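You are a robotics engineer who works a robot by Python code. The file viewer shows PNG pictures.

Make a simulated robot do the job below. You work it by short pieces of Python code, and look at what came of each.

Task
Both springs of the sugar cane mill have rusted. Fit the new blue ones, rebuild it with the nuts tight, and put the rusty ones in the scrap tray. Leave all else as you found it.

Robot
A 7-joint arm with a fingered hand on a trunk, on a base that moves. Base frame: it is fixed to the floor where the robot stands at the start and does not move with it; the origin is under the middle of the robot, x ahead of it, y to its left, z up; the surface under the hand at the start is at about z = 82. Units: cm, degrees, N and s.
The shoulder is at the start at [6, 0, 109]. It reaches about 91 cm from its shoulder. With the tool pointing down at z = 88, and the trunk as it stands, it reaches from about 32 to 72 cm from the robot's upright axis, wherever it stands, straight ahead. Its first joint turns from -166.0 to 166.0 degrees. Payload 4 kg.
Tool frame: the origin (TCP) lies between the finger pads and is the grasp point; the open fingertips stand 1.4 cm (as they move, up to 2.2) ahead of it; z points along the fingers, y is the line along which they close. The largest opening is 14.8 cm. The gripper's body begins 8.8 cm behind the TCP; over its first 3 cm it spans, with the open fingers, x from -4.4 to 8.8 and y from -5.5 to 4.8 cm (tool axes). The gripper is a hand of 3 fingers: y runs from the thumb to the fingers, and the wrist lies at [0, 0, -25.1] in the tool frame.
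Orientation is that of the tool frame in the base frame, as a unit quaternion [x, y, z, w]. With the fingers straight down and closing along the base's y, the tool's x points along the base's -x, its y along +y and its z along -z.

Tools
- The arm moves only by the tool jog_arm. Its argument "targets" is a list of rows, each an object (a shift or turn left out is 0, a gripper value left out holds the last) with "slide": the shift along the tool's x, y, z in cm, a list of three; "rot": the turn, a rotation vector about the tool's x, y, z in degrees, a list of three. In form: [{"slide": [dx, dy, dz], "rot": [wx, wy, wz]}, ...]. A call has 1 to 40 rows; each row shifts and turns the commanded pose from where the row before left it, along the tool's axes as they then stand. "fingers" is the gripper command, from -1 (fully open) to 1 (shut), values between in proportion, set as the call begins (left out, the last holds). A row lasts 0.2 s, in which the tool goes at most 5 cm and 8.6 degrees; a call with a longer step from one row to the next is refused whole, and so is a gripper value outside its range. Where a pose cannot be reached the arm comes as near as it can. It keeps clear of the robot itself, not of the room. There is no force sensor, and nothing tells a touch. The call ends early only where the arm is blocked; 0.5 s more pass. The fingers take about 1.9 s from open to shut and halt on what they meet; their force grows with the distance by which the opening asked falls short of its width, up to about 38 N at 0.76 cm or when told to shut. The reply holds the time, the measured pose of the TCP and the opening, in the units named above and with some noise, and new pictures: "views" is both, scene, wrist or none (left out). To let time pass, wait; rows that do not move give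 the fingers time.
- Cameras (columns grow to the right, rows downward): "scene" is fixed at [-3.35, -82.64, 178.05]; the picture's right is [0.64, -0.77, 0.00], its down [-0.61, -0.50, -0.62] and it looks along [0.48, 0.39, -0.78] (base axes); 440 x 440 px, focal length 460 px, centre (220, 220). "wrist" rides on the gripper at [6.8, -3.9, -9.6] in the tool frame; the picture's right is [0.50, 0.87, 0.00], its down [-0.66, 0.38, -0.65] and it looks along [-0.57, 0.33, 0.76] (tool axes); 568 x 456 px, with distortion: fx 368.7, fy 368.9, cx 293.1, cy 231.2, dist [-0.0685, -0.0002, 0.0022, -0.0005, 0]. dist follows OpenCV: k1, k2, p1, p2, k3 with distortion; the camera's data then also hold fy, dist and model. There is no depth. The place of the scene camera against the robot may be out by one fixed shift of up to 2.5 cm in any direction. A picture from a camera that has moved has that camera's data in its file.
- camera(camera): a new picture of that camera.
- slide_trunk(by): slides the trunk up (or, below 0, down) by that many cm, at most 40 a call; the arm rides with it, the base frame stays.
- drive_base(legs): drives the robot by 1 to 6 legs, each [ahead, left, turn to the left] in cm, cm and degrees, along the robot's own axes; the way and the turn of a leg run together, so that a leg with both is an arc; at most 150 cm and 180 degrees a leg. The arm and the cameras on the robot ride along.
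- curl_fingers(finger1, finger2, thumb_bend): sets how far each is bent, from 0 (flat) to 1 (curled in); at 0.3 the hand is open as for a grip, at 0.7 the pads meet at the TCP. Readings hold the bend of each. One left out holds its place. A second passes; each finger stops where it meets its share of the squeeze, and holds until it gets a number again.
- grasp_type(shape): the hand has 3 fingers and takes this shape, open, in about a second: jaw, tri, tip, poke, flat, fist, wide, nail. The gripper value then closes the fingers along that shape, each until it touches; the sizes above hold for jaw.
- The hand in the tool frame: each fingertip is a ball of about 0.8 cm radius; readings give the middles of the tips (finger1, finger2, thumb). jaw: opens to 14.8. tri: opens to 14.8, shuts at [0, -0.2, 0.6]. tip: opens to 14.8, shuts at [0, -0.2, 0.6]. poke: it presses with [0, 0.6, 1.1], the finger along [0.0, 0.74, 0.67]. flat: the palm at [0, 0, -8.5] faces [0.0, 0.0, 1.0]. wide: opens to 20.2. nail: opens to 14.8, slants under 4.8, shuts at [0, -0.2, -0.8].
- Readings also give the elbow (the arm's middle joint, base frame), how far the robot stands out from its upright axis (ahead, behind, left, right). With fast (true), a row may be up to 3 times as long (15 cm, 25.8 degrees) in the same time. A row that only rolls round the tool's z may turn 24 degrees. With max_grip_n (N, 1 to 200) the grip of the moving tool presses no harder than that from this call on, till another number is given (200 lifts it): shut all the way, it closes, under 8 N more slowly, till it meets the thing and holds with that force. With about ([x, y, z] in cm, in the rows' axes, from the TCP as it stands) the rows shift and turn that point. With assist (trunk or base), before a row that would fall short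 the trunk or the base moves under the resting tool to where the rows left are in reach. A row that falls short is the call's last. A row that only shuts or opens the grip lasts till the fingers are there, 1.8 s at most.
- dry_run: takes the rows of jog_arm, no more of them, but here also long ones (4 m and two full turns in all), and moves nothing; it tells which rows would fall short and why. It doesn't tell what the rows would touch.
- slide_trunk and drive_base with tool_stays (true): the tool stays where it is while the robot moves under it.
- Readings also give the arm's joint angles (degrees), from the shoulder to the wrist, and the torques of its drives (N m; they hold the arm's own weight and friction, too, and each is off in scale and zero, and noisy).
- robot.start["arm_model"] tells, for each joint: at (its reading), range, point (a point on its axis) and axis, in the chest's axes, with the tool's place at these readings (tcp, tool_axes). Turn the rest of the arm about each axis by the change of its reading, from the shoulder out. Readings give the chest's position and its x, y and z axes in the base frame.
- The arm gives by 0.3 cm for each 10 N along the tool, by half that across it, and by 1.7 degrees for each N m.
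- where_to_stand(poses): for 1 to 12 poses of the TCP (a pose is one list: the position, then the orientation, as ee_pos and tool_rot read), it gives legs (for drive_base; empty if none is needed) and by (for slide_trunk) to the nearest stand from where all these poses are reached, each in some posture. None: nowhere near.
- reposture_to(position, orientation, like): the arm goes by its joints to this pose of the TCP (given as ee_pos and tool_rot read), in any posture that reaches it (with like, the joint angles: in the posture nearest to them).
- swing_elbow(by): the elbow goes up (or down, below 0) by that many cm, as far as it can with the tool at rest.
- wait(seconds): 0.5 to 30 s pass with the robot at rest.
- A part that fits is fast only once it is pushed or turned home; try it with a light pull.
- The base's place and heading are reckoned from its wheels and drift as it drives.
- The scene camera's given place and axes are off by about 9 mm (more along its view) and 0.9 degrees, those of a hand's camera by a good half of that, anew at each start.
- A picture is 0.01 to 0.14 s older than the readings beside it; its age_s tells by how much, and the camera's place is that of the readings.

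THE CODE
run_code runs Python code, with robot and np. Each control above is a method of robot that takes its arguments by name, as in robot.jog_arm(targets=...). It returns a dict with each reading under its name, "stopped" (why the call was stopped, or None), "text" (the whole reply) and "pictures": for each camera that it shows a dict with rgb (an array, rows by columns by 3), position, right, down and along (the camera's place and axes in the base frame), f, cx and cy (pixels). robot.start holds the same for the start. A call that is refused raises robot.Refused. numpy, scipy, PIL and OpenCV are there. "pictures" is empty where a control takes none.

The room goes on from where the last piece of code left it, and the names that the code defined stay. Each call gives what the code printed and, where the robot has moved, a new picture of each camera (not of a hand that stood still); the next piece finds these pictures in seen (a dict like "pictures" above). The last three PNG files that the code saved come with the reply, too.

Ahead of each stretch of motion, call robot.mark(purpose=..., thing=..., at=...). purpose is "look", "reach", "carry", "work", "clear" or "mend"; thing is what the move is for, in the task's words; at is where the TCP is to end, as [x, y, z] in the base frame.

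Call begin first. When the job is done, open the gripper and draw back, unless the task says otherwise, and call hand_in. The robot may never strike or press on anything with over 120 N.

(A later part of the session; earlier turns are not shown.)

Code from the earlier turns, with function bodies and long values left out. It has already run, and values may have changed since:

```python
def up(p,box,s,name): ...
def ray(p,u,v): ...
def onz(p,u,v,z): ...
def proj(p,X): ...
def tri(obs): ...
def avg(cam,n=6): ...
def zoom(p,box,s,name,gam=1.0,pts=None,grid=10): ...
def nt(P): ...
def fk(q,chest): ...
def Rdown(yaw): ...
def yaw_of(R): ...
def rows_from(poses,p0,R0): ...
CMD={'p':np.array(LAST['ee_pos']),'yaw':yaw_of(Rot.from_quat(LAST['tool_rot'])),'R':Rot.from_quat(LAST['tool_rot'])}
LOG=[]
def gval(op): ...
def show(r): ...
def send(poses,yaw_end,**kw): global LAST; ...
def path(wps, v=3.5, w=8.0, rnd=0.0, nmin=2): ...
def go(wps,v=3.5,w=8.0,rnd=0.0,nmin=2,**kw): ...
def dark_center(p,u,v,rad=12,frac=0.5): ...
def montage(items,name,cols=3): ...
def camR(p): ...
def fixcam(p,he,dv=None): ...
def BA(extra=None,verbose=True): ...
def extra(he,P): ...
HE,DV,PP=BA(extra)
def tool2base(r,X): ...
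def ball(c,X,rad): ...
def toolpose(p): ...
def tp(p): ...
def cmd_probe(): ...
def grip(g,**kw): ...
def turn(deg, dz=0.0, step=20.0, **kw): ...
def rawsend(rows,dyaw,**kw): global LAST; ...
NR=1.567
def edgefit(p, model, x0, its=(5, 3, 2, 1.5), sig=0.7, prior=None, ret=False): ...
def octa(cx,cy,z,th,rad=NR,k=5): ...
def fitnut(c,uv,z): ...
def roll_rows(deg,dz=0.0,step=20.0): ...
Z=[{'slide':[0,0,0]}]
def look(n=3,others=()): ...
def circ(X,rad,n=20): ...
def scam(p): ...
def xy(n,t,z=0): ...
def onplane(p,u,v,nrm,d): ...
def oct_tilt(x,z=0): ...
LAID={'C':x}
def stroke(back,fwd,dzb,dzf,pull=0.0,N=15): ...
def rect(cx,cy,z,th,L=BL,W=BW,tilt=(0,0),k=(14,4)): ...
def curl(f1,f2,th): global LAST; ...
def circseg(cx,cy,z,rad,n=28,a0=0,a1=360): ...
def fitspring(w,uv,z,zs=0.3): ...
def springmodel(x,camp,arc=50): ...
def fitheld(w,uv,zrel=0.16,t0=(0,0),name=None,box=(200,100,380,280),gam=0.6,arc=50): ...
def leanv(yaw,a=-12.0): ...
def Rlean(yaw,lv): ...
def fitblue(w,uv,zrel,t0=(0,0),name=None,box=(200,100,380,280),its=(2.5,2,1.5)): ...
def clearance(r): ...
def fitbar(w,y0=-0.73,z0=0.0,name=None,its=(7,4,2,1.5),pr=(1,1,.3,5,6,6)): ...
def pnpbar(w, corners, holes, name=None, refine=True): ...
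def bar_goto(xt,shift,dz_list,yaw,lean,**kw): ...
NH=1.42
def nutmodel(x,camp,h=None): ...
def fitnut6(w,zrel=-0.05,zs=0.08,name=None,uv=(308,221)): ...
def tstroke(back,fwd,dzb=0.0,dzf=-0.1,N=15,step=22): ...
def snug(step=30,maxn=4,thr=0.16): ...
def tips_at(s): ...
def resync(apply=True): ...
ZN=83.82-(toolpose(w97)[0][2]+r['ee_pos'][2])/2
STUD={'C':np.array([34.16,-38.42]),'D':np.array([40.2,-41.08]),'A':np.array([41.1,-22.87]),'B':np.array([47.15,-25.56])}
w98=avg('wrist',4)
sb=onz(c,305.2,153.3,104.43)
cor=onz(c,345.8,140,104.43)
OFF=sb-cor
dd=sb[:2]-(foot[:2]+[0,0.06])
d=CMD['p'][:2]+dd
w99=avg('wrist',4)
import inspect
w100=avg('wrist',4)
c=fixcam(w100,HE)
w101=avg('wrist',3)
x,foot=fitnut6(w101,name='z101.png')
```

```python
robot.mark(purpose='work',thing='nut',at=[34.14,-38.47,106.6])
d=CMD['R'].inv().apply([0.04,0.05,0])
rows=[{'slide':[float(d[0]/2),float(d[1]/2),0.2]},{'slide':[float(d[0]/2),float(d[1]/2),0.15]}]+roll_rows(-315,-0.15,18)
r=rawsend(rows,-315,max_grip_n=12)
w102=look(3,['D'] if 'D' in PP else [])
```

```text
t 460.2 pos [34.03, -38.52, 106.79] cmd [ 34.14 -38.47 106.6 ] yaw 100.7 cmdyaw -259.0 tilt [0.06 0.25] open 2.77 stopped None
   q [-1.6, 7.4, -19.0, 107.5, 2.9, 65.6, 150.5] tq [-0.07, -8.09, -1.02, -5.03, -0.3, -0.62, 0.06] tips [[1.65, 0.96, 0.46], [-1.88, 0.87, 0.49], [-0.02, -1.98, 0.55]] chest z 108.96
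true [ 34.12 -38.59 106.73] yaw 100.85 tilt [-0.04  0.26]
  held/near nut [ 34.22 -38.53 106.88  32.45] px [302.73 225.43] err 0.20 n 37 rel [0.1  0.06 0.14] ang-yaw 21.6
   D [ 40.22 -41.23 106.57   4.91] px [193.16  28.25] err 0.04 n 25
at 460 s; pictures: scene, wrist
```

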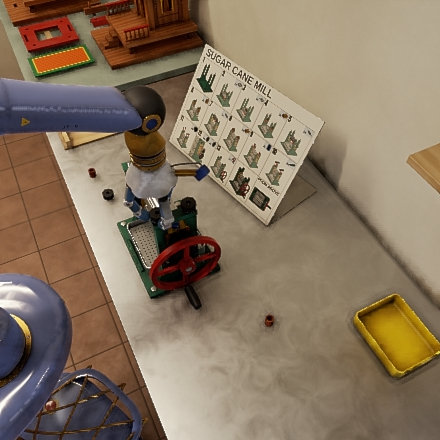

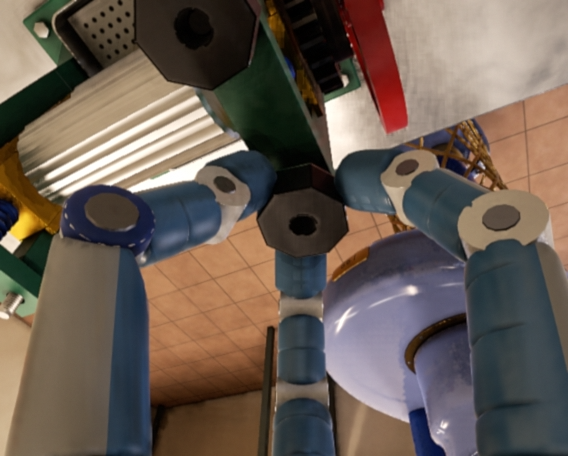

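```python
r=tstroke(315,-315)
w=look(2)
if abs(r['joint torques'][6])<0.15:
    r=tstroke(315,-315)
    w103=look(3,['D'])
```

```text
t 465.1 pos [34.03, -38.53, 106.57] cmd [ 34.14 -38.47 106.6 ] yaw 55.8 cmdyaw 56.0 tilt [-0.05  0.1 ] open 4.45 stopped None
   q [18.7, 7.1, 3.4, 107.7, -0.5, 65.3, -161.1] tq [-0.42, -10.08, -0.27, -5.92, -0.1, -0.05, 0.02] tips [[2.48, 1.41, 0.57], [-2.63, 1.5, 0.62], [0.01, -2.88, 0.54]] chest z 108.99
t 470.1 pos [34.05, -38.57, 106.44] cmd [ 34.14 -38.47 106.5 ] yaw 100.9 cmdyaw -259.0 tilt [0.15 0.18] open 2.61 stopped None
   q [-1.8, 7.4, -19.1, 108.1, 3.0, 64.9, 150.5] tq [-0.33, -10.6, -0.63, -7.29, -0.12, -0.48, 0.0] tips [[1.72, 1.02, 0.46], [-1.83, 0.96, 0.48], [-0.03, -1.98, 0.56]] chest z 108.99
true [ 34.12 -38.54 106.36] yaw 100.93 tilt [0.15 0.21]
  held/near nut [ 34.2  -38.48 106.67  32.54] px [303.25 228.96] err 0.23 n 39 rel [0.08 0.06 0.31] ang-yaw 21.6
t 475.0 pos [34.14, -38.43, 106.42] cmd [ 34.14 -38.47 106.5 ] yaw 55.9 cmdyaw 56.0 tilt [-0.21  0.15] open 4.37 stopped None
   q [18.6, 7.2, 3.3, 107.8, -0.4, 65.2, -161.3] tq [-0.36, -10.49, -0.13, -5.69, -0.15, -0.06, -0.02] tips [[2.64, 1.44, 0.63], [-2.57, 1.43, 0.56], [0.0, -2.9, 0.56]] chest z 108.99
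t 480.5 pos [34.02, -38.41, 106.39] cmd [ 34.14 -38.47 106.4 ] yaw 100.7 cmdyaw -259.0 tilt [0.07 0.09] open 2.63 stopped None
   q [-1.8, 7.5, -19.0, 108.0, 2.7, 65.0, 150.9] tq [-0.36, -11.95, -0.51, -7.71, -0.12, -0.12, -0.01] tips [[1.76, 1.03, 0.56], [-1.91, 1.0, 0.46], [-0.03, -2.02, 0.65]] chest z 108.98
true [ 34.14 -38.53 106.31] yaw 100.79 tilt [-0.02  0.04]
  held/near nut [ 34.21 -38.49 106.58  31.72] px [303.98 228.16] err 0.25 n 39 rel [0.07 0.04 0.28] ang-yaw 20.9
   D [ 40.21 -41.18 106.49   5.21] px [191.04  31.99] err 0.04 n 25
at 481 s; pictures: scene, wrist
```

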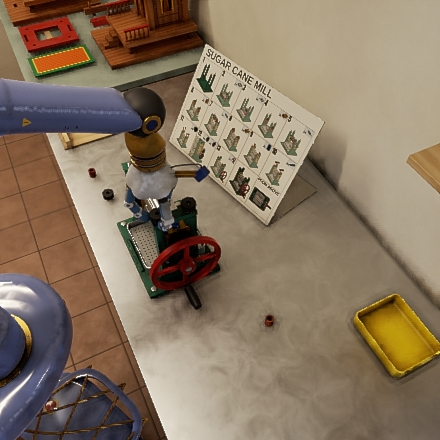

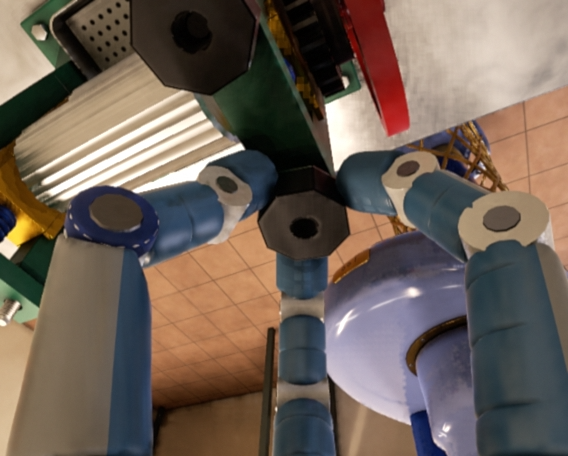

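```python
r=tstroke(315,-315)
w104=look(3,['D'])
```

```text
t 486.0 pos [34.17, -38.55, 106.48] cmd [ 34.14 -38.47 106.4 ] yaw 55.5 cmdyaw 56.0 tilt [ 0.26 -0.25] open 4.29 stopped None
   q [18.9, 6.9, 3.7, 108.1, -0.7, 64.8, -160.7] tq [-0.29, -10.15, -0.17, -5.99, -0.11, 0.03, 0.01] tips [[2.5, 1.35, 0.66], [-2.43, 1.49, 0.54], [0.02, -2.82, 0.55]] chest z 108.99
t 491.6 pos [34.26, -38.49, 106.28] cmd [ 34.14 -38.47 106.3 ] yaw 100.4 cmdyaw -259.0 tilt [-0.1   0.23] open 2.55 stopped None
   q [-1.7, 7.5, -18.9, 108.1, 2.9, 64.9, 151.1] tq [-0.68, -12.28, -0.53, -7.99, -0.03, -0.17, 0.04] tips [[1.7, 1.0, 0.64], [-1.78, 0.98, 0.6], [0.03, -2.02, 0.58]] chest z 108.98
true [ 34.11 -38.41 106.33] yaw 100.51 tilt [-0.05  0.21]
  held/near nut [ 34.21 -38.37 106.54  31.72] px [303.23 226.61] err 0.22 n 37 rel [0.09 0.04 0.21] ang-yaw 21.2
   D [ 40.2  -41.05 106.53   5.33] px [188.61  32.95] err 0.05 n 26
at 492 s; pictures: scene, wrist
```

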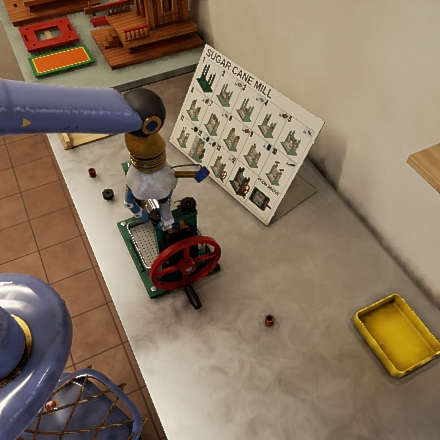

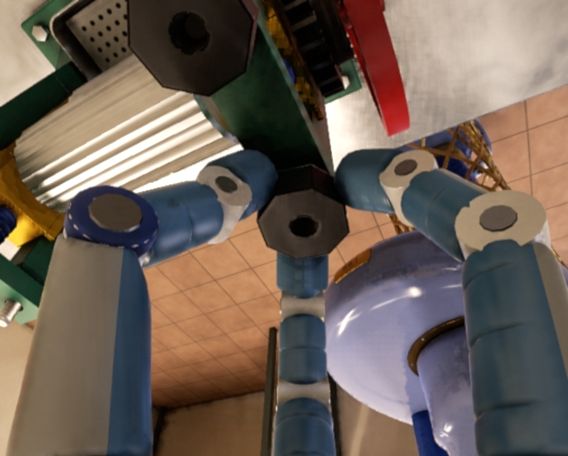

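```python
rawsend(Z+roll_rows(315,0,23),315,fingers=gval(4.3),max_grip_n=15)
r=rawsend(Z+roll_rows(-240,-0.05,20),-240,fingers=1.0,max_grip_n=200)
w105=look(2)
```

```text
t 496.8 pos [34.2, -38.53, 106.44] cmd [ 34.14 -38.47 106.3 ] yaw 55.7 cmdyaw 56.0 tilt [-0.21  0.15] open 4.25 stopped None
   q [19.0, 7.3, 3.7, 107.7, -0.4, 65.3, -160.9] tq [-0.65, -10.19, -0.29, -5.87, -0.14, 0.0, 0.02] tips [[2.54, 1.37, 0.67], [-2.54, 1.54, 0.61], [0.01, -2.9, 0.58]] chest z 108.99
t 501.4 pos [33.99, -38.4, 106.2] cmd [ 34.14 -38.47 106.25] yaw 175.5 cmdyaw -184.0 tilt [-0.12 -0.11] open 2.67 stopped None
   q [3.2, 7.5, -13.5, 108.1, 2.0, 64.7, 76.9] tq [0.33, -11.35, -1.09, -7.6, -0.1, -0.81, 0.2] tips [[1.68, 0.87, 0.53], [-1.54, 1.2, 0.45], [-0.06, -1.86, 0.52]] chest z 108.99
true [ 34.1  -38.45 106.19] yaw 175.55 tilt [-0.17  0.04]
  held/near nut [ 34.09 -38.39 106.35  22.01] px [304.63 225.85] err 0.29 n 38 rel [-0.01  0.05  0.16] ang-yaw 26.5
at 501 s; pictures: scene, wrist
```

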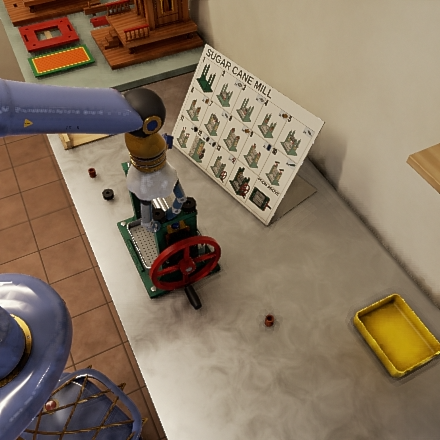

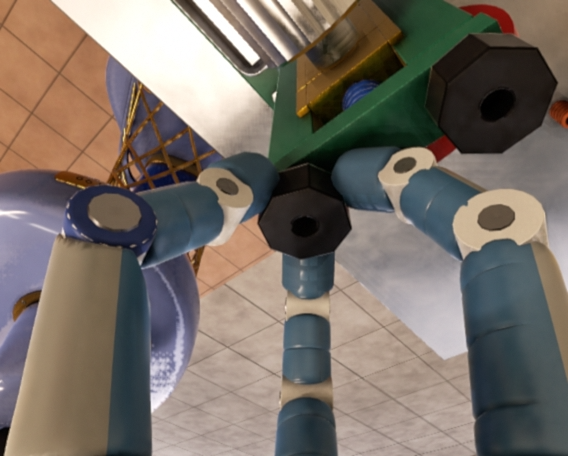

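```python
r=rawsend(roll_rows(-78,0,12),-78)
w106=look(3,['D'])
```

```text
t 503.8 pos [34.19, -38.3, 106.14] cmd [ 34.14 -38.47 106.25] yaw 98.3 cmdyaw -262.0 tilt [0.15 0.17] open 2.65 stopped None
   q [-2.2, 7.5, -19.2, 108.4, 2.9, 64.5, 153.4] tq [0.8, -11.28, -2.27, -8.21, -0.3, -1.54, 0.57] tips [[1.89, 0.66, 0.5], [-1.36, 1.33, 0.4], [-0.06, -1.86, 0.52]] chest z 108.99
true [ 34.05 -38.41 106.2 ] yaw 98.29 tilt [0.11 0.24]
  held/near nut [ 34.14 -38.51 106.4   43.23] px [306.22 224.13] err 0.19 n 36 rel [ 0.08 -0.1   0.21] ang-yaw 34.9
   D [ 40.14 -41.24 106.54   5.45] px [182.71  32.56] err 0.13 n 26
at 504 s; pictures: scene, wrist
```

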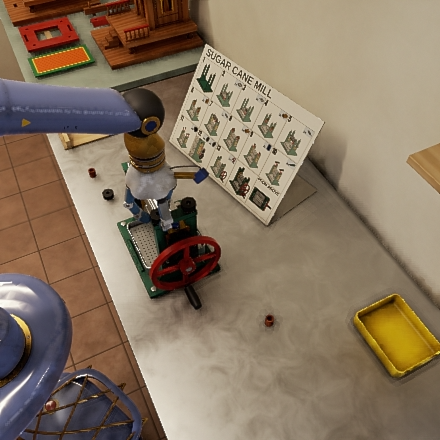

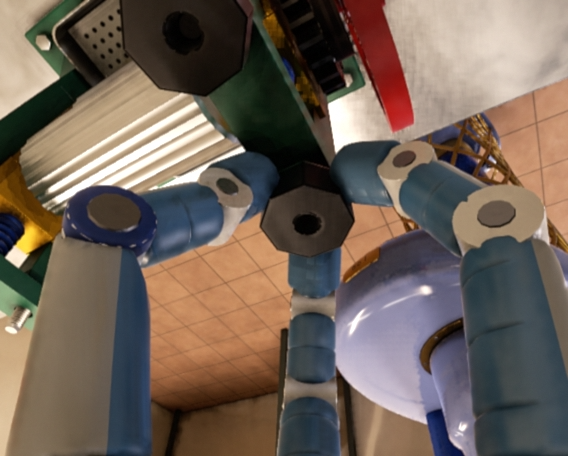

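```python
robot.mark(purpose='clear',thing='nut',at=[34.14,-38.47,110.5])
grip(gval(4.6),max_grip_n=12)
resync()
B=LAID['B']; print(B, LAID['A'])
p=CMD['p'].copy(); y0=CMD['yaw']
robot.mark(purpose='reach',thing='nut',at=[float(B[0]),float(B[1]),83.8])
r=go([(p[0],p[1],110.8,y0),(B[0],B[1],110.8,-152),(B[0],B[1],87.0,-119.5)],v=3.5,w=8.3,rnd=1.5)
clearance(r)
w107=avg('wrist',3); c=fixcam(w107,HE); print(tp(w107))
for k in 'BA':
    u=proj(c,np.r_[LAID[k][:2],83.82])[0]; x,u,e,E=fitnut(c,u,83.82); print(k,x,u,e,len(E))
```

```text
t 505.1 pos [34.27, -38.41, 106.22] cmd [ 34.14 -38.47 106.25] yaw 97.5 cmdyaw -262.0 tilt [0.15 0.17] open 4.5 stopped None
   q [-2.1, 7.6, -19.3, 108.0, 3.0, 64.7, 153.9] tq [-0.19, -10.06, -0.57, -5.94, -0.09, -0.05, -0.05] tips [[2.72, 1.51, 0.63], [-2.7, 1.72, 0.64], [0.03, -2.98, 0.62]] chest z 108.99
robot command [ 34.19 -38.45 106.33] mine [ 34.14 -38.47 106.25] rot diff [ 0.02 -0.01 -0.52]
[ 49.99 -12.05  83.88  38.14] [42.34 -8.63 83.73 36.13]
t 510.2 pos [49.93, -12.16, 86.79] cmd [ 49.99 -12.05  87.  ] yaw -119.3 cmdyaw -119.5 tilt [-0.26 -0.02] open 4.5 stopped None
   q [-11.1, 48.6, 9.1, 79.3, -8.4, 53.0, 51.5] tq [0.2, -18.48, 0.75, -5.47, -0.1, 0.04, -0.04] tips [[2.72, 1.51, 0.63], [-2.7, 1.72, 0.64], [0.03, -2.98, 0.62]] chest z 108.99
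elbow [ 30.83 -10.55 128.55] forearm axis to mill tops [12.96 25.55 14.41 27.84 33.56]
true [ 49.91 -12.19  86.81] yaw -119.32 tilt [-0.15 -0.02]
B [ 49.97 -11.93  83.95  39.14] [306.79 171.71] 0.21672424555565356 40
A [42.34 -8.69 83.77 36.74] [92.14 87.25] 0.07157979688664207 34
at 510 s; pictures: scene, wrist
```

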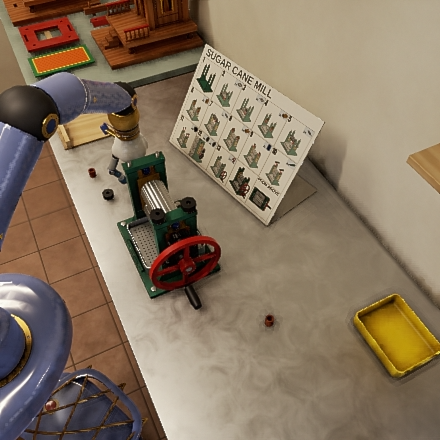

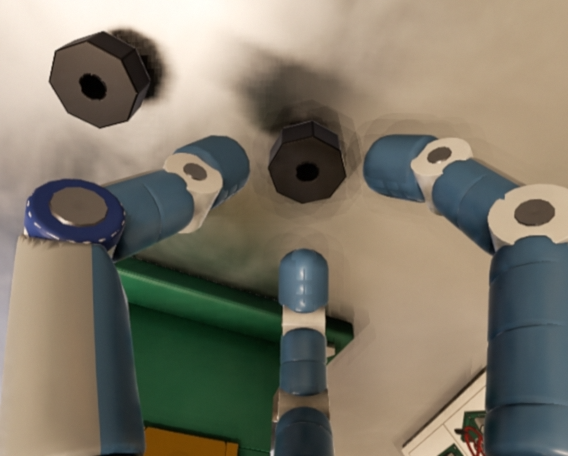

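```python
resync()
x,u,e,E=fitnut(c,(306.8,171.7),83.82); P,R=toolpose(w107)
top=onz(c,*u,83.82); d=top-P; print(top,d)
tgt=CMD['p'][:2]+d[:2]*0.8; print(tgt)
r=go([(tgt[0],tgt[1],86.0,-118.6),(tgt[0],tgt[1],83.85,-118.6)],v=1.0)
w108=look(2)
```

```text
robot command [ 49.92 -12.09  87.02] mine [ 49.99 -12.05  87.  ] rot diff [-0.01  0.03 -0.04]
[ 49.97 -11.99  83.82] [ 0.07  0.2  -2.99]
[ 49.97 -11.93]
t 511.4 pos [50.06, -11.91, 83.91] cmd [ 49.97 -11.93  83.85] yaw -118.6 cmdyaw -118.6 tilt [-0.26 -0.02] open 4.5 stopped None
   q [-11.6, 51.7, 8.8, 79.0, -8.9, 50.2, 51.1] tq [-0.16, -19.43, 0.68, -4.81, -0.05, -0.07, -0.06] tips [[2.72, 1.51, 0.63], [-2.7, 1.72, 0.64], [0.03, -2.98, 0.62]] chest z 108.99
true [ 50.02 -11.93  83.88] yaw -118.54 tilt [-0.25 -0.09]
  held/near nut [ 49.95 -11.81  84.    38.06] px [304.49 222.47] err 0.23 n 29 rel [-0.06  0.13  0.12] ang-yaw 21.6
at 511 s; pictures: scene, wrist
```

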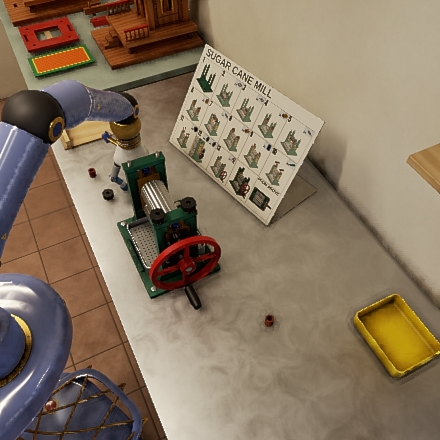

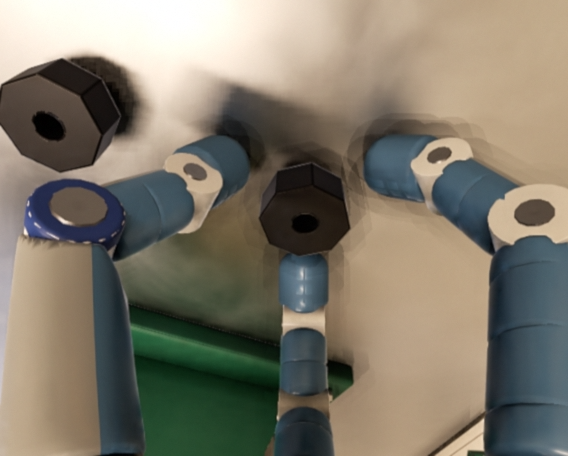

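```python
r=grip(1.0,max_grip_n=10)
resync()
p=CMD['p'].copy(); y0=CMD['yaw']; S=STUD['B']
wl=avg('wrist',2); x,foot=fitnut6(wl)
if 2.4<r['opening']<2.95:
    robot.mark(purpose='carry',thing='nut',at=[float(S[0]),float(S[1]),107.1])
    r=go([(p[0],p[1],p[2]+2,y0),(p[0],p[1],110.3,-20),(S[0],S[1],110.3,70),(S[0],S[1],109.2,76)],v=3.0,w=8.3,rnd=1.0)
    w109=avg('wrist',4); x,foot=fitnut6(w109,name='z109.png'); print(tp(w109))
    c=fixcam(w109,HE); print('expected stud base px',proj(c,np.r_[S,104.43]),proj(c,np.r_[S,105.6]))
```

```text
t 512.7 pos [50.05, -11.92, 83.94] cmd [ 49.97 -11.93  83.85] yaw -118.6 cmdyaw -118.6 tilt [-0.26 -0.02] open 2.5 stopped None
   q [-11.5, 51.7, 8.8, 79.0, -8.9, 50.2, 51.1] tq [-0.27, -18.92, 0.62, -5.49, -0.02, -0.02, -0.02] tips [[1.79, 1.05, 0.63], [-1.79, 1.1, 0.57], [-0.04, -1.97, 0.6]] chest z 108.98
robot command [ 50.01 -11.92  83.83] mine [ 49.97 -11.93  83.85] rot diff [-0. -0.  0.]
nut top [ 49.88 -11.77  84.  ] ang 39.7 tiltvec [ 0.64 -2.08] foot [ 49.95 -11.74  82.  ] nt [50.46  9.33 82.  ] top in tool [ 0.09 -0.2  -0.09] err 0.21 n 56
t 518.4 pos [47.27, -25.44, 109.35] cmd [ 47.15 -25.56 109.2 ] yaw 76.0 cmdyaw 76.0 tilt [0.04 0.32] open 0.0 stopped None
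   q [31.1, 34.9, 55.0, 76.6, -28.0, 82.4, -143.8] tq [-0.77, -14.02, 3.03, -5.58, -0.19, -0.11, 0.0] tips [[0.5, 0.45, 0.7], [-0.57, 0.38, 0.6], [-0.02, -0.59, 0.58]] chest z 109.01
nut top [ 47.07 -25.55 108.97] ang 11.3 tiltvec [7.58 0.01] foot [ 47.07 -25.28 106.99] nt [ 53.26  -4.23 106.99] top in tool [-0.    0.04  0.36] err 0.13 n 13
true [ 47.1  -25.56 109.33] yaw 76.01 tilt [0.09 0.34]
expected stud base px [[303.4  151.67]] [[303.67 165.44]]
at 518 s; pictures: scene, wrist, z109.png
```

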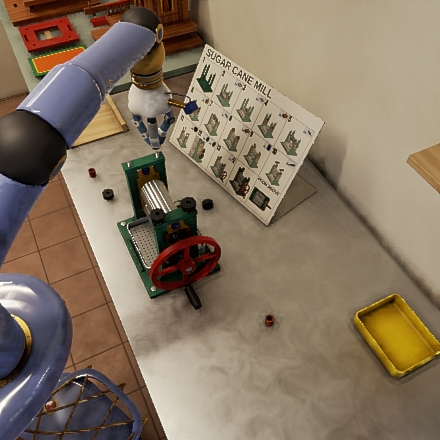

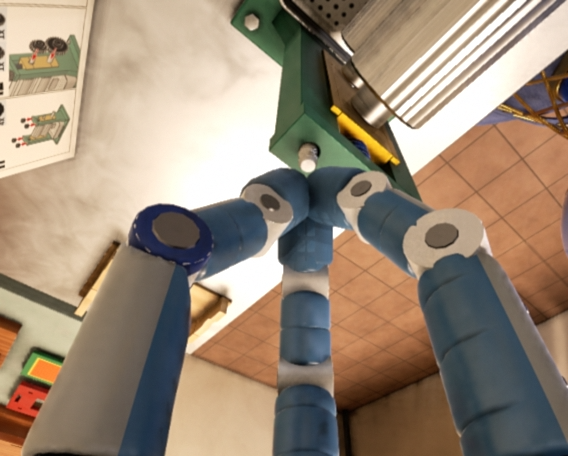

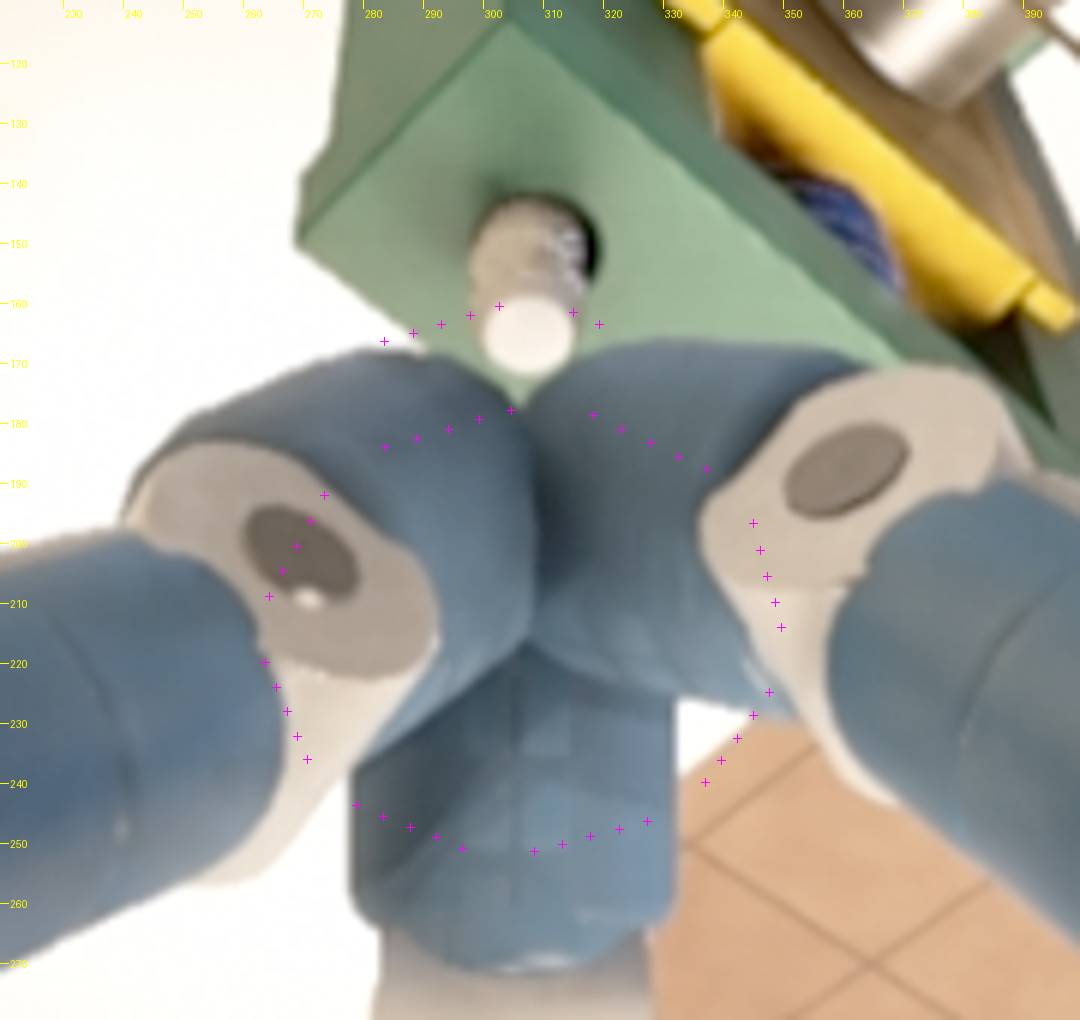

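```python
s110=avg('scene',8); sc=scam(s110)
zoom(s110,(170,170,250,240),12,'z110.png',0.8,grid=10)
zoom(s110,(60,100,280,330),4,'z110b.png',0.8,grid=20)
for z in (82.85,83.85):
    X=onz(sc,208,204,z); print(X,nt(X))
print(r['text'][:1500])
for L in LOG[-12:]: print(L['time_s'],L['opening'],L['bend'],L['fingertips'])
```

```text
[ 57.12 -31.4   82.85] [64.92 -5.78 82.85]
[ 56.49 -31.96  83.85] [64.57 -6.55 83.85]
time_s: 518.4
ee_pos: [47.27, -25.44, 109.35]
tool_rot: [-0.616, 0.788, 0.002, 0.002]
opening: 0.0
shape: jaw
bend: [0.7, 0.7, 0.7]
fingertips: [[0.5, 0.45, 0.7], [-0.57, 0.38, 0.6], [-0.02, -0.59, 0.58]]
joint angles: [31.1, 34.9, 55.0, 76.6, -28.0, 82.4, -143.8]
joint torques: [-0.77, -14.02, 3.03, -5.58, -0.19, -0.11, 0.0]
elbow: [16.48, -36.64, 135.18]
joints allow a turn about the tool's z of: [340.0, -40.0]
trunk travel left (down, up): [-52.5, 6.5]
robot x, y, heading: [-9.26, -27.96, -0.2]
stands out: [61.5, 32.3, 32.9, 29.7]
chest position: [-9.03, -28.0, 109.01]
chest axes: [[1.0, -0.0038, 0.0], [0.0038, 1.0, 0.0], [0.0, 0.0, 1.0]]
475.0 4.37 [0.58, 0.58, 0.58] [[2.64, 1.44, 0.63], [-2.57, 1.43, 0.56], [0.0, -2.9, 0.56]]
480.5 2.63 [0.64, 0.63, 0.63] [[1.76, 1.03, 0.56], [-1.91, 1.0, 0.46], [-0.03, -2.02, 0.65]]
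486.0 4.29 [0.59, 0.59, 0.59] [[2.5, 1.35, 0.66], [-2.43, 1.49, 0.54], [0.02, -2.82, 0.55]]
491.6 2.55 [0.64, 0.63, 0.63] [[1.7, 1.0, 0.64], [-1.78, 0.98, 0.6], [0.03, -2.02, 0.58]]
496.8 4.25 [0.58, 0.58, 0.58] [[2.54, 1.37, 0.67], [-2.54, 1.54, 0.61], [0.01, -2.9, 0.58]]
501.4 2.67 [0.64, 0.64, 0.63] [[1.68, 0.87, 0.53], [-1.54, 1.2, 0.45], [-0.06, -1.86, 0.52]]
503.8 2.65 [0.64, 0.65, 0.63] [[1.89, 0.66, 0.5], [-1.36, 1.33, 0.4], [-0.06, -1.86, 0.52]]
505.1 4.5 [0.58, 0.57, 0.58] [[2.72, 1.51, 0.63], [-2.7, 1.72, 0.64], [0.03, -2.98, 0.62]]
510.2 4.5 [0.58, 0.58, 0.58] [[2.72, 1.51, 0.63], [-2.7, 1.72, 0.64], [0.03, -2.98, 0.62]]
511.4 4.5 [0.58, 0.58, 0.58] [[2.72, 1.51, 0.63], [-2.7, 1.72, 0.64], [0.03, -2.98, 0.62]]
512.7 2.5 [0.63, 0.63, 0.63] [[1.79, 1.05, 0.63], [-1.79, 1.1, 0.57], [-0.04, -1.97, 0.6]]
518.4 0.0 [0.7, 0.7, 0.7] [[0.5, 0.45, 0.7], [-0.57, 0.38, 0.6], [-0.02, -0.59, 0.58]]
at 518 s; pictures: z110.png, z110b.png
```

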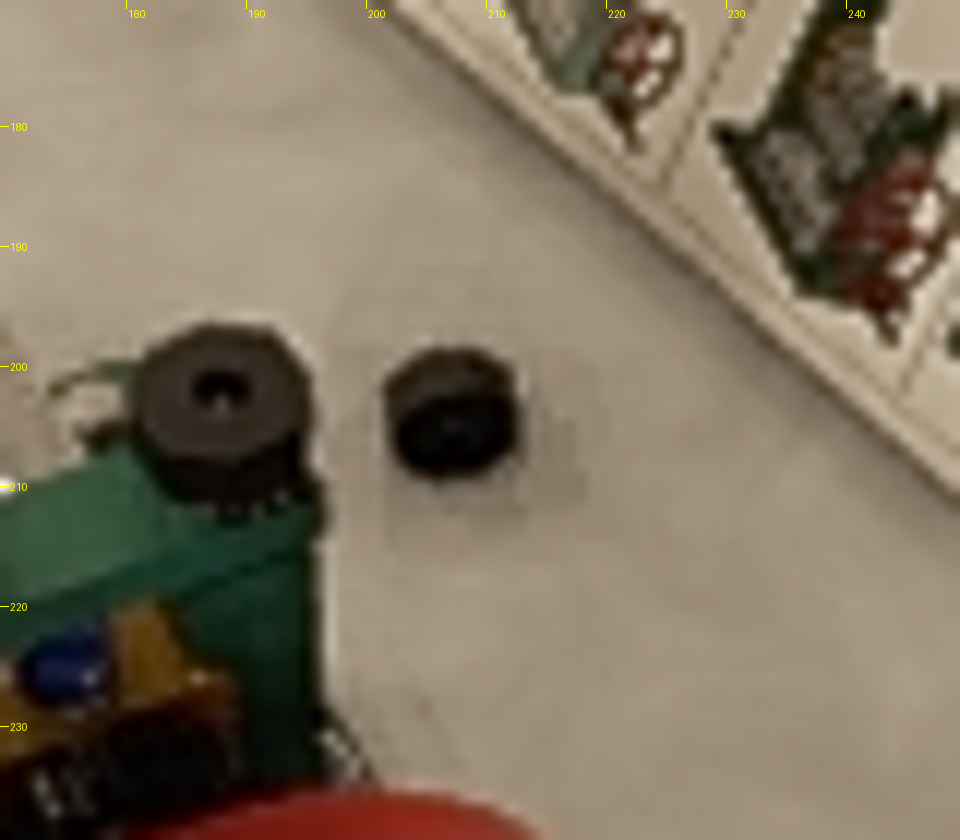

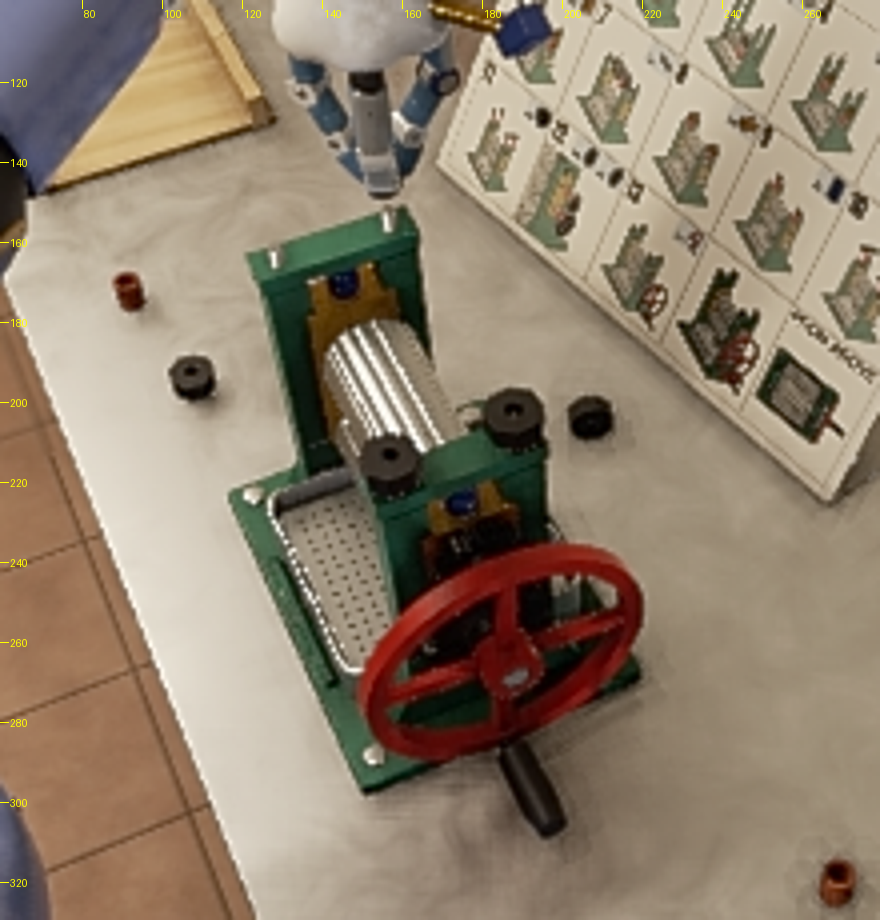

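```python
zoom(wl,(200,110,420,320),4,'z111.png',0.6,grid=20)
zoom(w100,(200,110,420,320),4,'z111b.png',0.6,grid=20)
prev=None
for L in LOG:
    if L['time_s']>330 and L['time_s']<460:
        print(L['time_s'],L['ee_pos'],L['opening'],L['fingertips'],L['joint angles'])
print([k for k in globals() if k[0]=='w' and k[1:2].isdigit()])
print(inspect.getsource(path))
```

```text
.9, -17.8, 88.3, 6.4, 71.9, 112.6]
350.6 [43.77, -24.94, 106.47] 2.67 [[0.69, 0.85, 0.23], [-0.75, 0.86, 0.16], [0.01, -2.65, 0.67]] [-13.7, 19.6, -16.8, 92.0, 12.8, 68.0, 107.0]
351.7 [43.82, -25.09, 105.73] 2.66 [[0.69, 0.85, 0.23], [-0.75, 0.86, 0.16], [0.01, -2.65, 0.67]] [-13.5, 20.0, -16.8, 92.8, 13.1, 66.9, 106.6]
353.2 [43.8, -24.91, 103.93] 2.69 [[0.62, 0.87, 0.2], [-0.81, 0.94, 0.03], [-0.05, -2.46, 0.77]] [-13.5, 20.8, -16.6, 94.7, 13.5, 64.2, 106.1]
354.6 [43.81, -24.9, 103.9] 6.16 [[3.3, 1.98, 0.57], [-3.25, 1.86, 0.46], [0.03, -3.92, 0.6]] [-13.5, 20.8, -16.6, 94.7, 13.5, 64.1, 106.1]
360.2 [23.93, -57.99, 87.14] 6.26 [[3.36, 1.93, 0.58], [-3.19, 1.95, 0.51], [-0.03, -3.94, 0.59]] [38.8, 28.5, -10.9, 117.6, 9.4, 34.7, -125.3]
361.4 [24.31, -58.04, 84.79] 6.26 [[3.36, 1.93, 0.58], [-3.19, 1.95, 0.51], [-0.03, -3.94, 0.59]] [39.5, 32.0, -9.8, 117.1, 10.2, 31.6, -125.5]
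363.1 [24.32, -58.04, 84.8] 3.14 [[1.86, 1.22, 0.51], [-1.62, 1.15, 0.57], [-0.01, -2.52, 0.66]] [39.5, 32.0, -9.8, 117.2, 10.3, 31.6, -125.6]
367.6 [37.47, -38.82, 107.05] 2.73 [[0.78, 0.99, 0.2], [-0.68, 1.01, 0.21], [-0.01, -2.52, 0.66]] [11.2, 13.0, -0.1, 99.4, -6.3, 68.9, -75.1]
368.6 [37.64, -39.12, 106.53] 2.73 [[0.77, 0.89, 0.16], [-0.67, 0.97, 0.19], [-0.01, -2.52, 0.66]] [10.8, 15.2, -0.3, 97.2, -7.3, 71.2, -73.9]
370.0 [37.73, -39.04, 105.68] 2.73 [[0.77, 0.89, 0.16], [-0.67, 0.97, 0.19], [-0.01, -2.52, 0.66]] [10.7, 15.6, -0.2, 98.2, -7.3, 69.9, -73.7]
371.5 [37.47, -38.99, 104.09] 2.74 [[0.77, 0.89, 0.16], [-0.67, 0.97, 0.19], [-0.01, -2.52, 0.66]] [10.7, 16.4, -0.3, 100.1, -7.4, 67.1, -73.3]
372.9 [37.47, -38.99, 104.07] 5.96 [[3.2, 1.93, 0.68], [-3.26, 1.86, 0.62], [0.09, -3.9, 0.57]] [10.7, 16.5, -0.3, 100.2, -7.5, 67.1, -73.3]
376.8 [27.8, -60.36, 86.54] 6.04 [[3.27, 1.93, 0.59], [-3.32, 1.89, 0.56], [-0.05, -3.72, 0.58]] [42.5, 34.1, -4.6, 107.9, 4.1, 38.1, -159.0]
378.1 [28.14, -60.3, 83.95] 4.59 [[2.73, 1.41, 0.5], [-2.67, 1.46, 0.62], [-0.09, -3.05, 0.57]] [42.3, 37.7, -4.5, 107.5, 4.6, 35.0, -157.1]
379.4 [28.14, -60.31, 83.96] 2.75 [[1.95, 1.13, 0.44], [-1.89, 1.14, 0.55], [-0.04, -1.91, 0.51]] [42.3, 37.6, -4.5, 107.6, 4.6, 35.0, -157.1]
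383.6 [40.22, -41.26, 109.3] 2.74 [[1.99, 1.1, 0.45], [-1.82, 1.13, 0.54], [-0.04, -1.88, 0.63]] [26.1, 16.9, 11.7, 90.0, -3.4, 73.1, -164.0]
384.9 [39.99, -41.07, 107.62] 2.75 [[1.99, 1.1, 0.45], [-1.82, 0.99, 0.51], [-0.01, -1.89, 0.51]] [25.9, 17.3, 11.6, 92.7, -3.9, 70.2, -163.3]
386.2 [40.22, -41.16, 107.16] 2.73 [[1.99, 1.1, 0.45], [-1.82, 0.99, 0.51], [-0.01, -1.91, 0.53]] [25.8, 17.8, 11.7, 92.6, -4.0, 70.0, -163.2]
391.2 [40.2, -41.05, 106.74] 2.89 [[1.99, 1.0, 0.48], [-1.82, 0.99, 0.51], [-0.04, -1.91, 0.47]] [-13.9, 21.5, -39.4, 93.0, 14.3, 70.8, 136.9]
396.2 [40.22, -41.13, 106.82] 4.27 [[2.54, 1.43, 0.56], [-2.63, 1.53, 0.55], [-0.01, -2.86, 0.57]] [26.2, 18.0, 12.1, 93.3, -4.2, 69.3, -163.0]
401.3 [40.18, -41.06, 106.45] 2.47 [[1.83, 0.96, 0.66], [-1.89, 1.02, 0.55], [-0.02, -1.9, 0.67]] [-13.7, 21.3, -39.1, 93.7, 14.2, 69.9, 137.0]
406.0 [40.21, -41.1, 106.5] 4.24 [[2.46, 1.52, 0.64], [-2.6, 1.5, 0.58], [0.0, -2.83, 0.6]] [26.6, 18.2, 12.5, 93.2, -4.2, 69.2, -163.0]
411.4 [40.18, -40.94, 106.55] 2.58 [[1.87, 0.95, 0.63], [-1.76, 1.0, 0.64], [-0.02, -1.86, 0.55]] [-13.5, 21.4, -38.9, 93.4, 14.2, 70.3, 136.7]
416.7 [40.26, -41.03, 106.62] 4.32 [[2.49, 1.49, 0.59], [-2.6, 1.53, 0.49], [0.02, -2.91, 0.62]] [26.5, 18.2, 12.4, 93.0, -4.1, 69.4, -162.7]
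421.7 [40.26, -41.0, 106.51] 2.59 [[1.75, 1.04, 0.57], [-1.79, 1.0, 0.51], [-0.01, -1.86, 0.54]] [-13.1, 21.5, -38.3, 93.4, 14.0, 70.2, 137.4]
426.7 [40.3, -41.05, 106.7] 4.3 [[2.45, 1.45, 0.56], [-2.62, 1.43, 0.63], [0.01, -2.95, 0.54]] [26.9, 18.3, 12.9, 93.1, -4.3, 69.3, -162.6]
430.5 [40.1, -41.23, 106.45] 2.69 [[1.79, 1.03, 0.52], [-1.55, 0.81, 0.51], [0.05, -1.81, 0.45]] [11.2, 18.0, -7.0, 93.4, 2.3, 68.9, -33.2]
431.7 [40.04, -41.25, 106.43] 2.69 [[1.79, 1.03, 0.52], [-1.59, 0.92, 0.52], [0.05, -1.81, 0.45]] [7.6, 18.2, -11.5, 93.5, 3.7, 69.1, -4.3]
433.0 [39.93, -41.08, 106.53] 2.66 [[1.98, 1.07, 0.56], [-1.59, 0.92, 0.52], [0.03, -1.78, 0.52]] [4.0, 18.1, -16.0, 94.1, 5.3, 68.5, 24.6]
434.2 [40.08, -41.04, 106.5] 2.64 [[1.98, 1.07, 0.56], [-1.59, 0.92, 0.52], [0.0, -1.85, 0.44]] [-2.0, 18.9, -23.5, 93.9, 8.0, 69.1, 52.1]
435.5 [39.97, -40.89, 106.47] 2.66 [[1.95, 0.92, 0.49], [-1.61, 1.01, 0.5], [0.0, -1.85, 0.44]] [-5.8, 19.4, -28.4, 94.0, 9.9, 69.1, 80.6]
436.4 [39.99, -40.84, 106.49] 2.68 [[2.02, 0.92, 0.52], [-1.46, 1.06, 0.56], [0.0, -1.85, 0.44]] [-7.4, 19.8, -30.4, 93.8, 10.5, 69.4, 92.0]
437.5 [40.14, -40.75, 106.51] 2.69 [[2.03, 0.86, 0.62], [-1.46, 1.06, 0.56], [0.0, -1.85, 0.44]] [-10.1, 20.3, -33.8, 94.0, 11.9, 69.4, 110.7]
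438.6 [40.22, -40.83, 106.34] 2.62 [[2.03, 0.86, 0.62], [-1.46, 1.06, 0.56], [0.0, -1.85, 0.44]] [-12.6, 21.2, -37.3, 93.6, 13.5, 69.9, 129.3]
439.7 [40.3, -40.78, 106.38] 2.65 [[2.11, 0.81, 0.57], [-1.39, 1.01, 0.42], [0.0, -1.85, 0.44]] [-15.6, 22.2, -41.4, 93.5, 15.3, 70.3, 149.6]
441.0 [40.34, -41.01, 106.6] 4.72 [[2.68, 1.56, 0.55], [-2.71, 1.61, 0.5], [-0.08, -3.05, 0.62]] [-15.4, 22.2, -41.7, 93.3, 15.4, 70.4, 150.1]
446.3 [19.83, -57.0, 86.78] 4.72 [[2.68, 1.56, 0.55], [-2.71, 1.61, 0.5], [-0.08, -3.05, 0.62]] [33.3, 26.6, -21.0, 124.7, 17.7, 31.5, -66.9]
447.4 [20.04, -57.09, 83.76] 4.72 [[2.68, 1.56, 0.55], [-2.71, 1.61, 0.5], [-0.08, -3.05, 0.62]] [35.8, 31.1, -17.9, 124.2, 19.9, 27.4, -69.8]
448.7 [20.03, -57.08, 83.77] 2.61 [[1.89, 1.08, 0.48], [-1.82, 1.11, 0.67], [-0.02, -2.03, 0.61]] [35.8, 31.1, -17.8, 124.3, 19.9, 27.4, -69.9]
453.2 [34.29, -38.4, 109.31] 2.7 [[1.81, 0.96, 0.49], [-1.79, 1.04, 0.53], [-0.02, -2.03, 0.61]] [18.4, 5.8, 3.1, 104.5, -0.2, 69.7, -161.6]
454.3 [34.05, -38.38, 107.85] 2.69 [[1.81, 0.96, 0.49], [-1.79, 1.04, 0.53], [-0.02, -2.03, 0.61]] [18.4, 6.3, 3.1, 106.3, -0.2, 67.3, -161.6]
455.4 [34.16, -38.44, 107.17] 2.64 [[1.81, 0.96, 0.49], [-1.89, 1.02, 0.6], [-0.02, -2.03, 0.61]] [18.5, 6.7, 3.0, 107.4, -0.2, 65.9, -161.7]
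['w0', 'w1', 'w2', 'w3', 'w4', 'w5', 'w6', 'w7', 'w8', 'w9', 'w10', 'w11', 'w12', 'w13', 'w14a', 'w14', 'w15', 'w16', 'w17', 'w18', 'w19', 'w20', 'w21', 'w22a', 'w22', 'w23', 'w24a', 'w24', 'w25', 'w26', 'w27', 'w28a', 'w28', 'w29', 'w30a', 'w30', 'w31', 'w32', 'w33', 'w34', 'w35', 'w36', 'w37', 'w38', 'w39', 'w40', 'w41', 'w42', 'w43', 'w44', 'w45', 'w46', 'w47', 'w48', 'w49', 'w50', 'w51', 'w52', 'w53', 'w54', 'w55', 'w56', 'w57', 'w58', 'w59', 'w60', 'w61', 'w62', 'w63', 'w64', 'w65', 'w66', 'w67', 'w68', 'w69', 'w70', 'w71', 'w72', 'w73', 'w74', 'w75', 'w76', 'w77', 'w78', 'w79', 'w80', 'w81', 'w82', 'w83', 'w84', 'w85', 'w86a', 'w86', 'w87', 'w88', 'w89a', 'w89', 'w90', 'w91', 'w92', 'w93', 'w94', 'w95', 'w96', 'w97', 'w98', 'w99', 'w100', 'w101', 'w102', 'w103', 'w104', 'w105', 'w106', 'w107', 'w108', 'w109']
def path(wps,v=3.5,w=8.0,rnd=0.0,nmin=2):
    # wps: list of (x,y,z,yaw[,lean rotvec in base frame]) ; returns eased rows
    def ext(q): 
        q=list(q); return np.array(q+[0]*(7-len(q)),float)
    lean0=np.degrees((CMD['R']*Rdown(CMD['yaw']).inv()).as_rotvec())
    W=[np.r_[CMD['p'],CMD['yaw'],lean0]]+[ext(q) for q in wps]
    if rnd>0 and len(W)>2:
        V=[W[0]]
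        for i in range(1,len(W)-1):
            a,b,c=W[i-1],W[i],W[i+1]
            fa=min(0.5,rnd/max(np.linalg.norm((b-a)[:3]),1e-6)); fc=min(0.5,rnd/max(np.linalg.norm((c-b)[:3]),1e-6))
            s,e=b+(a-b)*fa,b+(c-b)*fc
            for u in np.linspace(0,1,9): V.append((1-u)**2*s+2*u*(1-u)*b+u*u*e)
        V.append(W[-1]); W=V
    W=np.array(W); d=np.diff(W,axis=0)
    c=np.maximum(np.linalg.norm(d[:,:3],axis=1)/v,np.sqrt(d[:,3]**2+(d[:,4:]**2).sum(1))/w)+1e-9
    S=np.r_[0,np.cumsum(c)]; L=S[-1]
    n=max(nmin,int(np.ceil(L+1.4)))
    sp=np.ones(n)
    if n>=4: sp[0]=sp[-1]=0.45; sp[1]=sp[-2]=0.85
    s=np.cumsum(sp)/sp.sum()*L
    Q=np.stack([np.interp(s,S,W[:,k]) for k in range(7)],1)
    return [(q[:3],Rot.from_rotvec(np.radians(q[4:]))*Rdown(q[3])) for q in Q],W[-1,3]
at 518 s; pictures: z111.png, z111b.png
```

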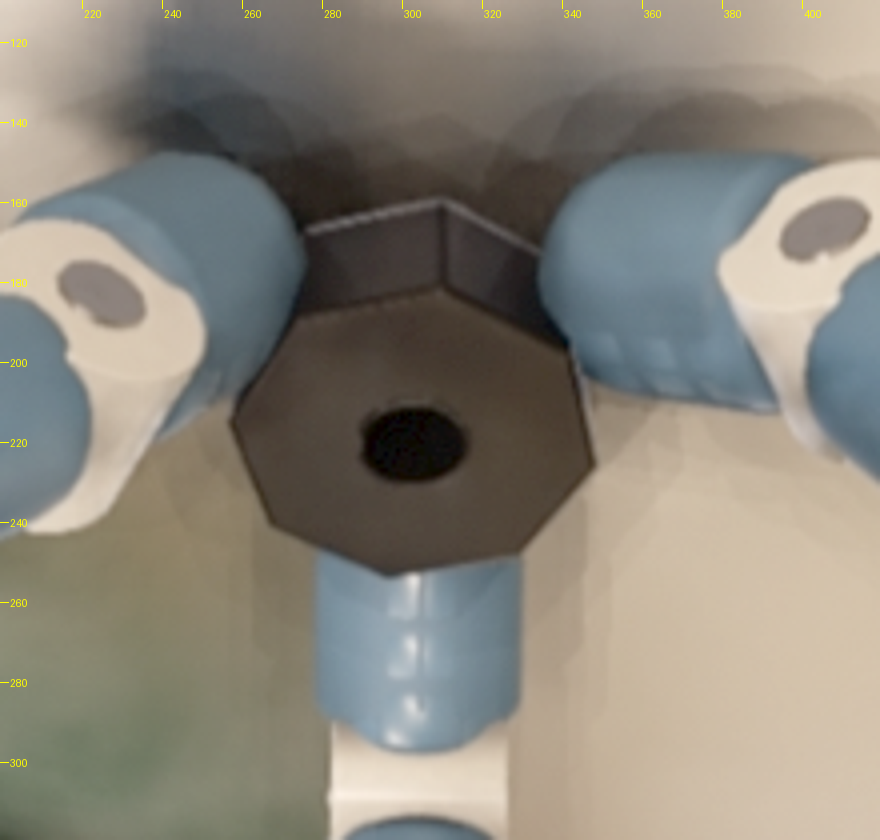

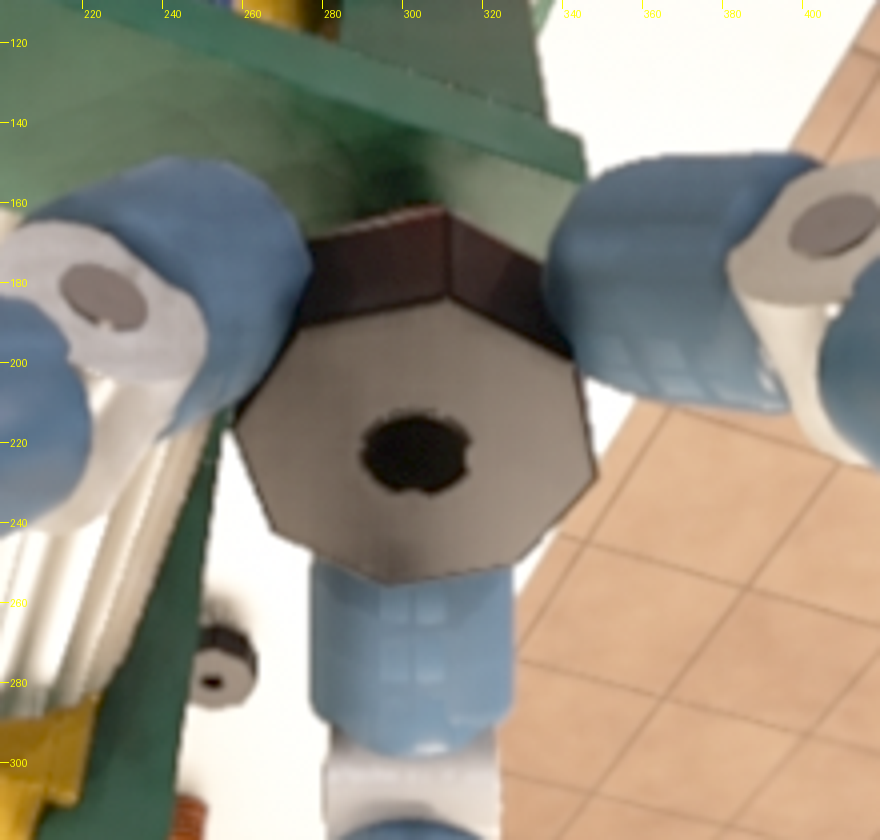

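```python
resync()
ND=onz(sc,207,204,83.3); print(ND,nt(ND))
poses,y=path([(ND[0],ND[1],109.5,40),(ND[0],ND[1],83.5,25)],3.5,8,2.0)
d=robot.dry_run(targets=rows_from(poses,CMD['p'],CMD['R'])); print(d['text'])
# sheet corners in scene
for u,v in [(168,140),(266.5,224)]:
    X=onz(sc,u,v,81.85); print('sheet foot',X,nt(X))
for u,v in [(219,269),(150,297),(116,223)]:
    X=onz(sc,u,v,82.3); print('plate',nt(X))
```

```text
robot command [ 47.16 -25.56 109.2 ] mine [ 47.15 -25.56 109.2 ] rot diff [ 0.   -0.01 -0.  ]
[ 56.67 -31.45  83.3 ] [64.53 -6.01 83.3 ]
every row is in reach
fingertips at the last pose, as now bent (base frame): [[56.0, -31.3, 82.8], [57.0, -30.8, 82.9], [56.9, -32.0, 82.9]]
sheet foot [69.19 -5.28 81.85] [65.48 22.98 81.85]
sheet foot [ 62.26 -46.82  81.85] [ 75.83 -17.84  81.85]
plate [ 58.64 -24.76  82.3 ]
plate [ 41.2  -24.41  82.3 ]
plate [41.22 -0.54 82.3 ]
at 518 s; pictures: scene, wrist
```

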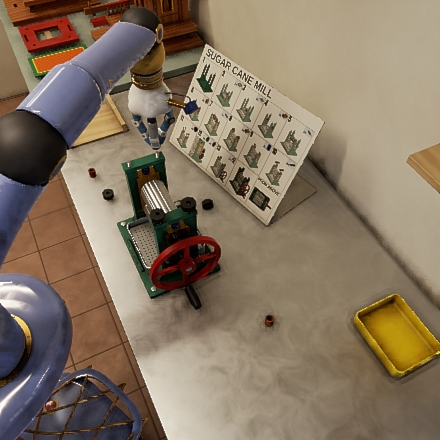

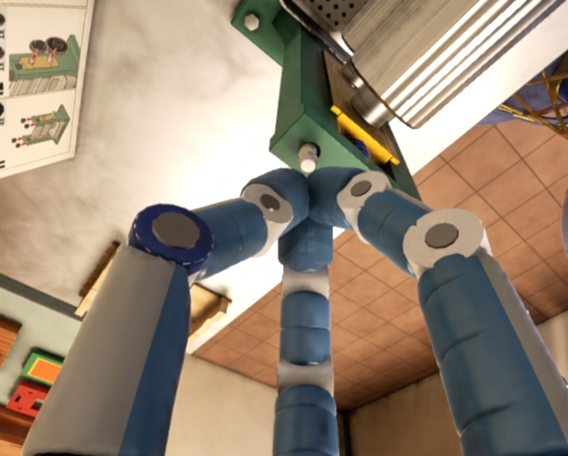

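```python
robot.mark(purpose='mend',thing='dropped nut',at=[float(ND[0]),float(ND[1]),92.0])
r=go([(ND[0],ND[1],109.8,40),(ND[0],ND[1],92.0,28)],v=2.8,w=7,rnd=2.5,fingers=gval(6.5),max_grip_n=12)
clearance(r)
w112=avg('wrist',4); c=fixcam(w112,HE); print(tp(w112),NR,NH)
u=proj(c,ND)[0]; print(u)
zoom(w112,(int(u[0])-60,int(u[1])-55,int(u[0])+60,int(u[1])+55),8,'z112.png',0.6,grid=10)
```

```text
t 521.4 pos [56.72, -31.38, 91.92] cmd [ 56.67 -31.45  92.  ] yaw 28.1 cmdyaw 28.0 tilt [-0.19 -0.17] open 6.53 stopped None
   q [21.0, 57.1, 37.6, 61.6, -32.9, 71.1, -104.7] tq [-1.03, -19.31, 2.96, -5.15, -0.13, -0.07, -0.01] tips [[3.49, 2.02, 0.64], [-3.52, 2.01, 0.66], [-0.05, -3.99, 0.53]] chest z 108.91
elbow [ 38.16 -23.28 124.53] forearm axis to mill tops [17.33 16.05 14.21 16.05 22.43]
true [ 56.68 -31.51  91.91] yaw 28.09 tilt [-0.19 -0.15] 1.567 1.42
[303.64 119.43]
at 521 s; pictures: scene, wrist, z112.png
```

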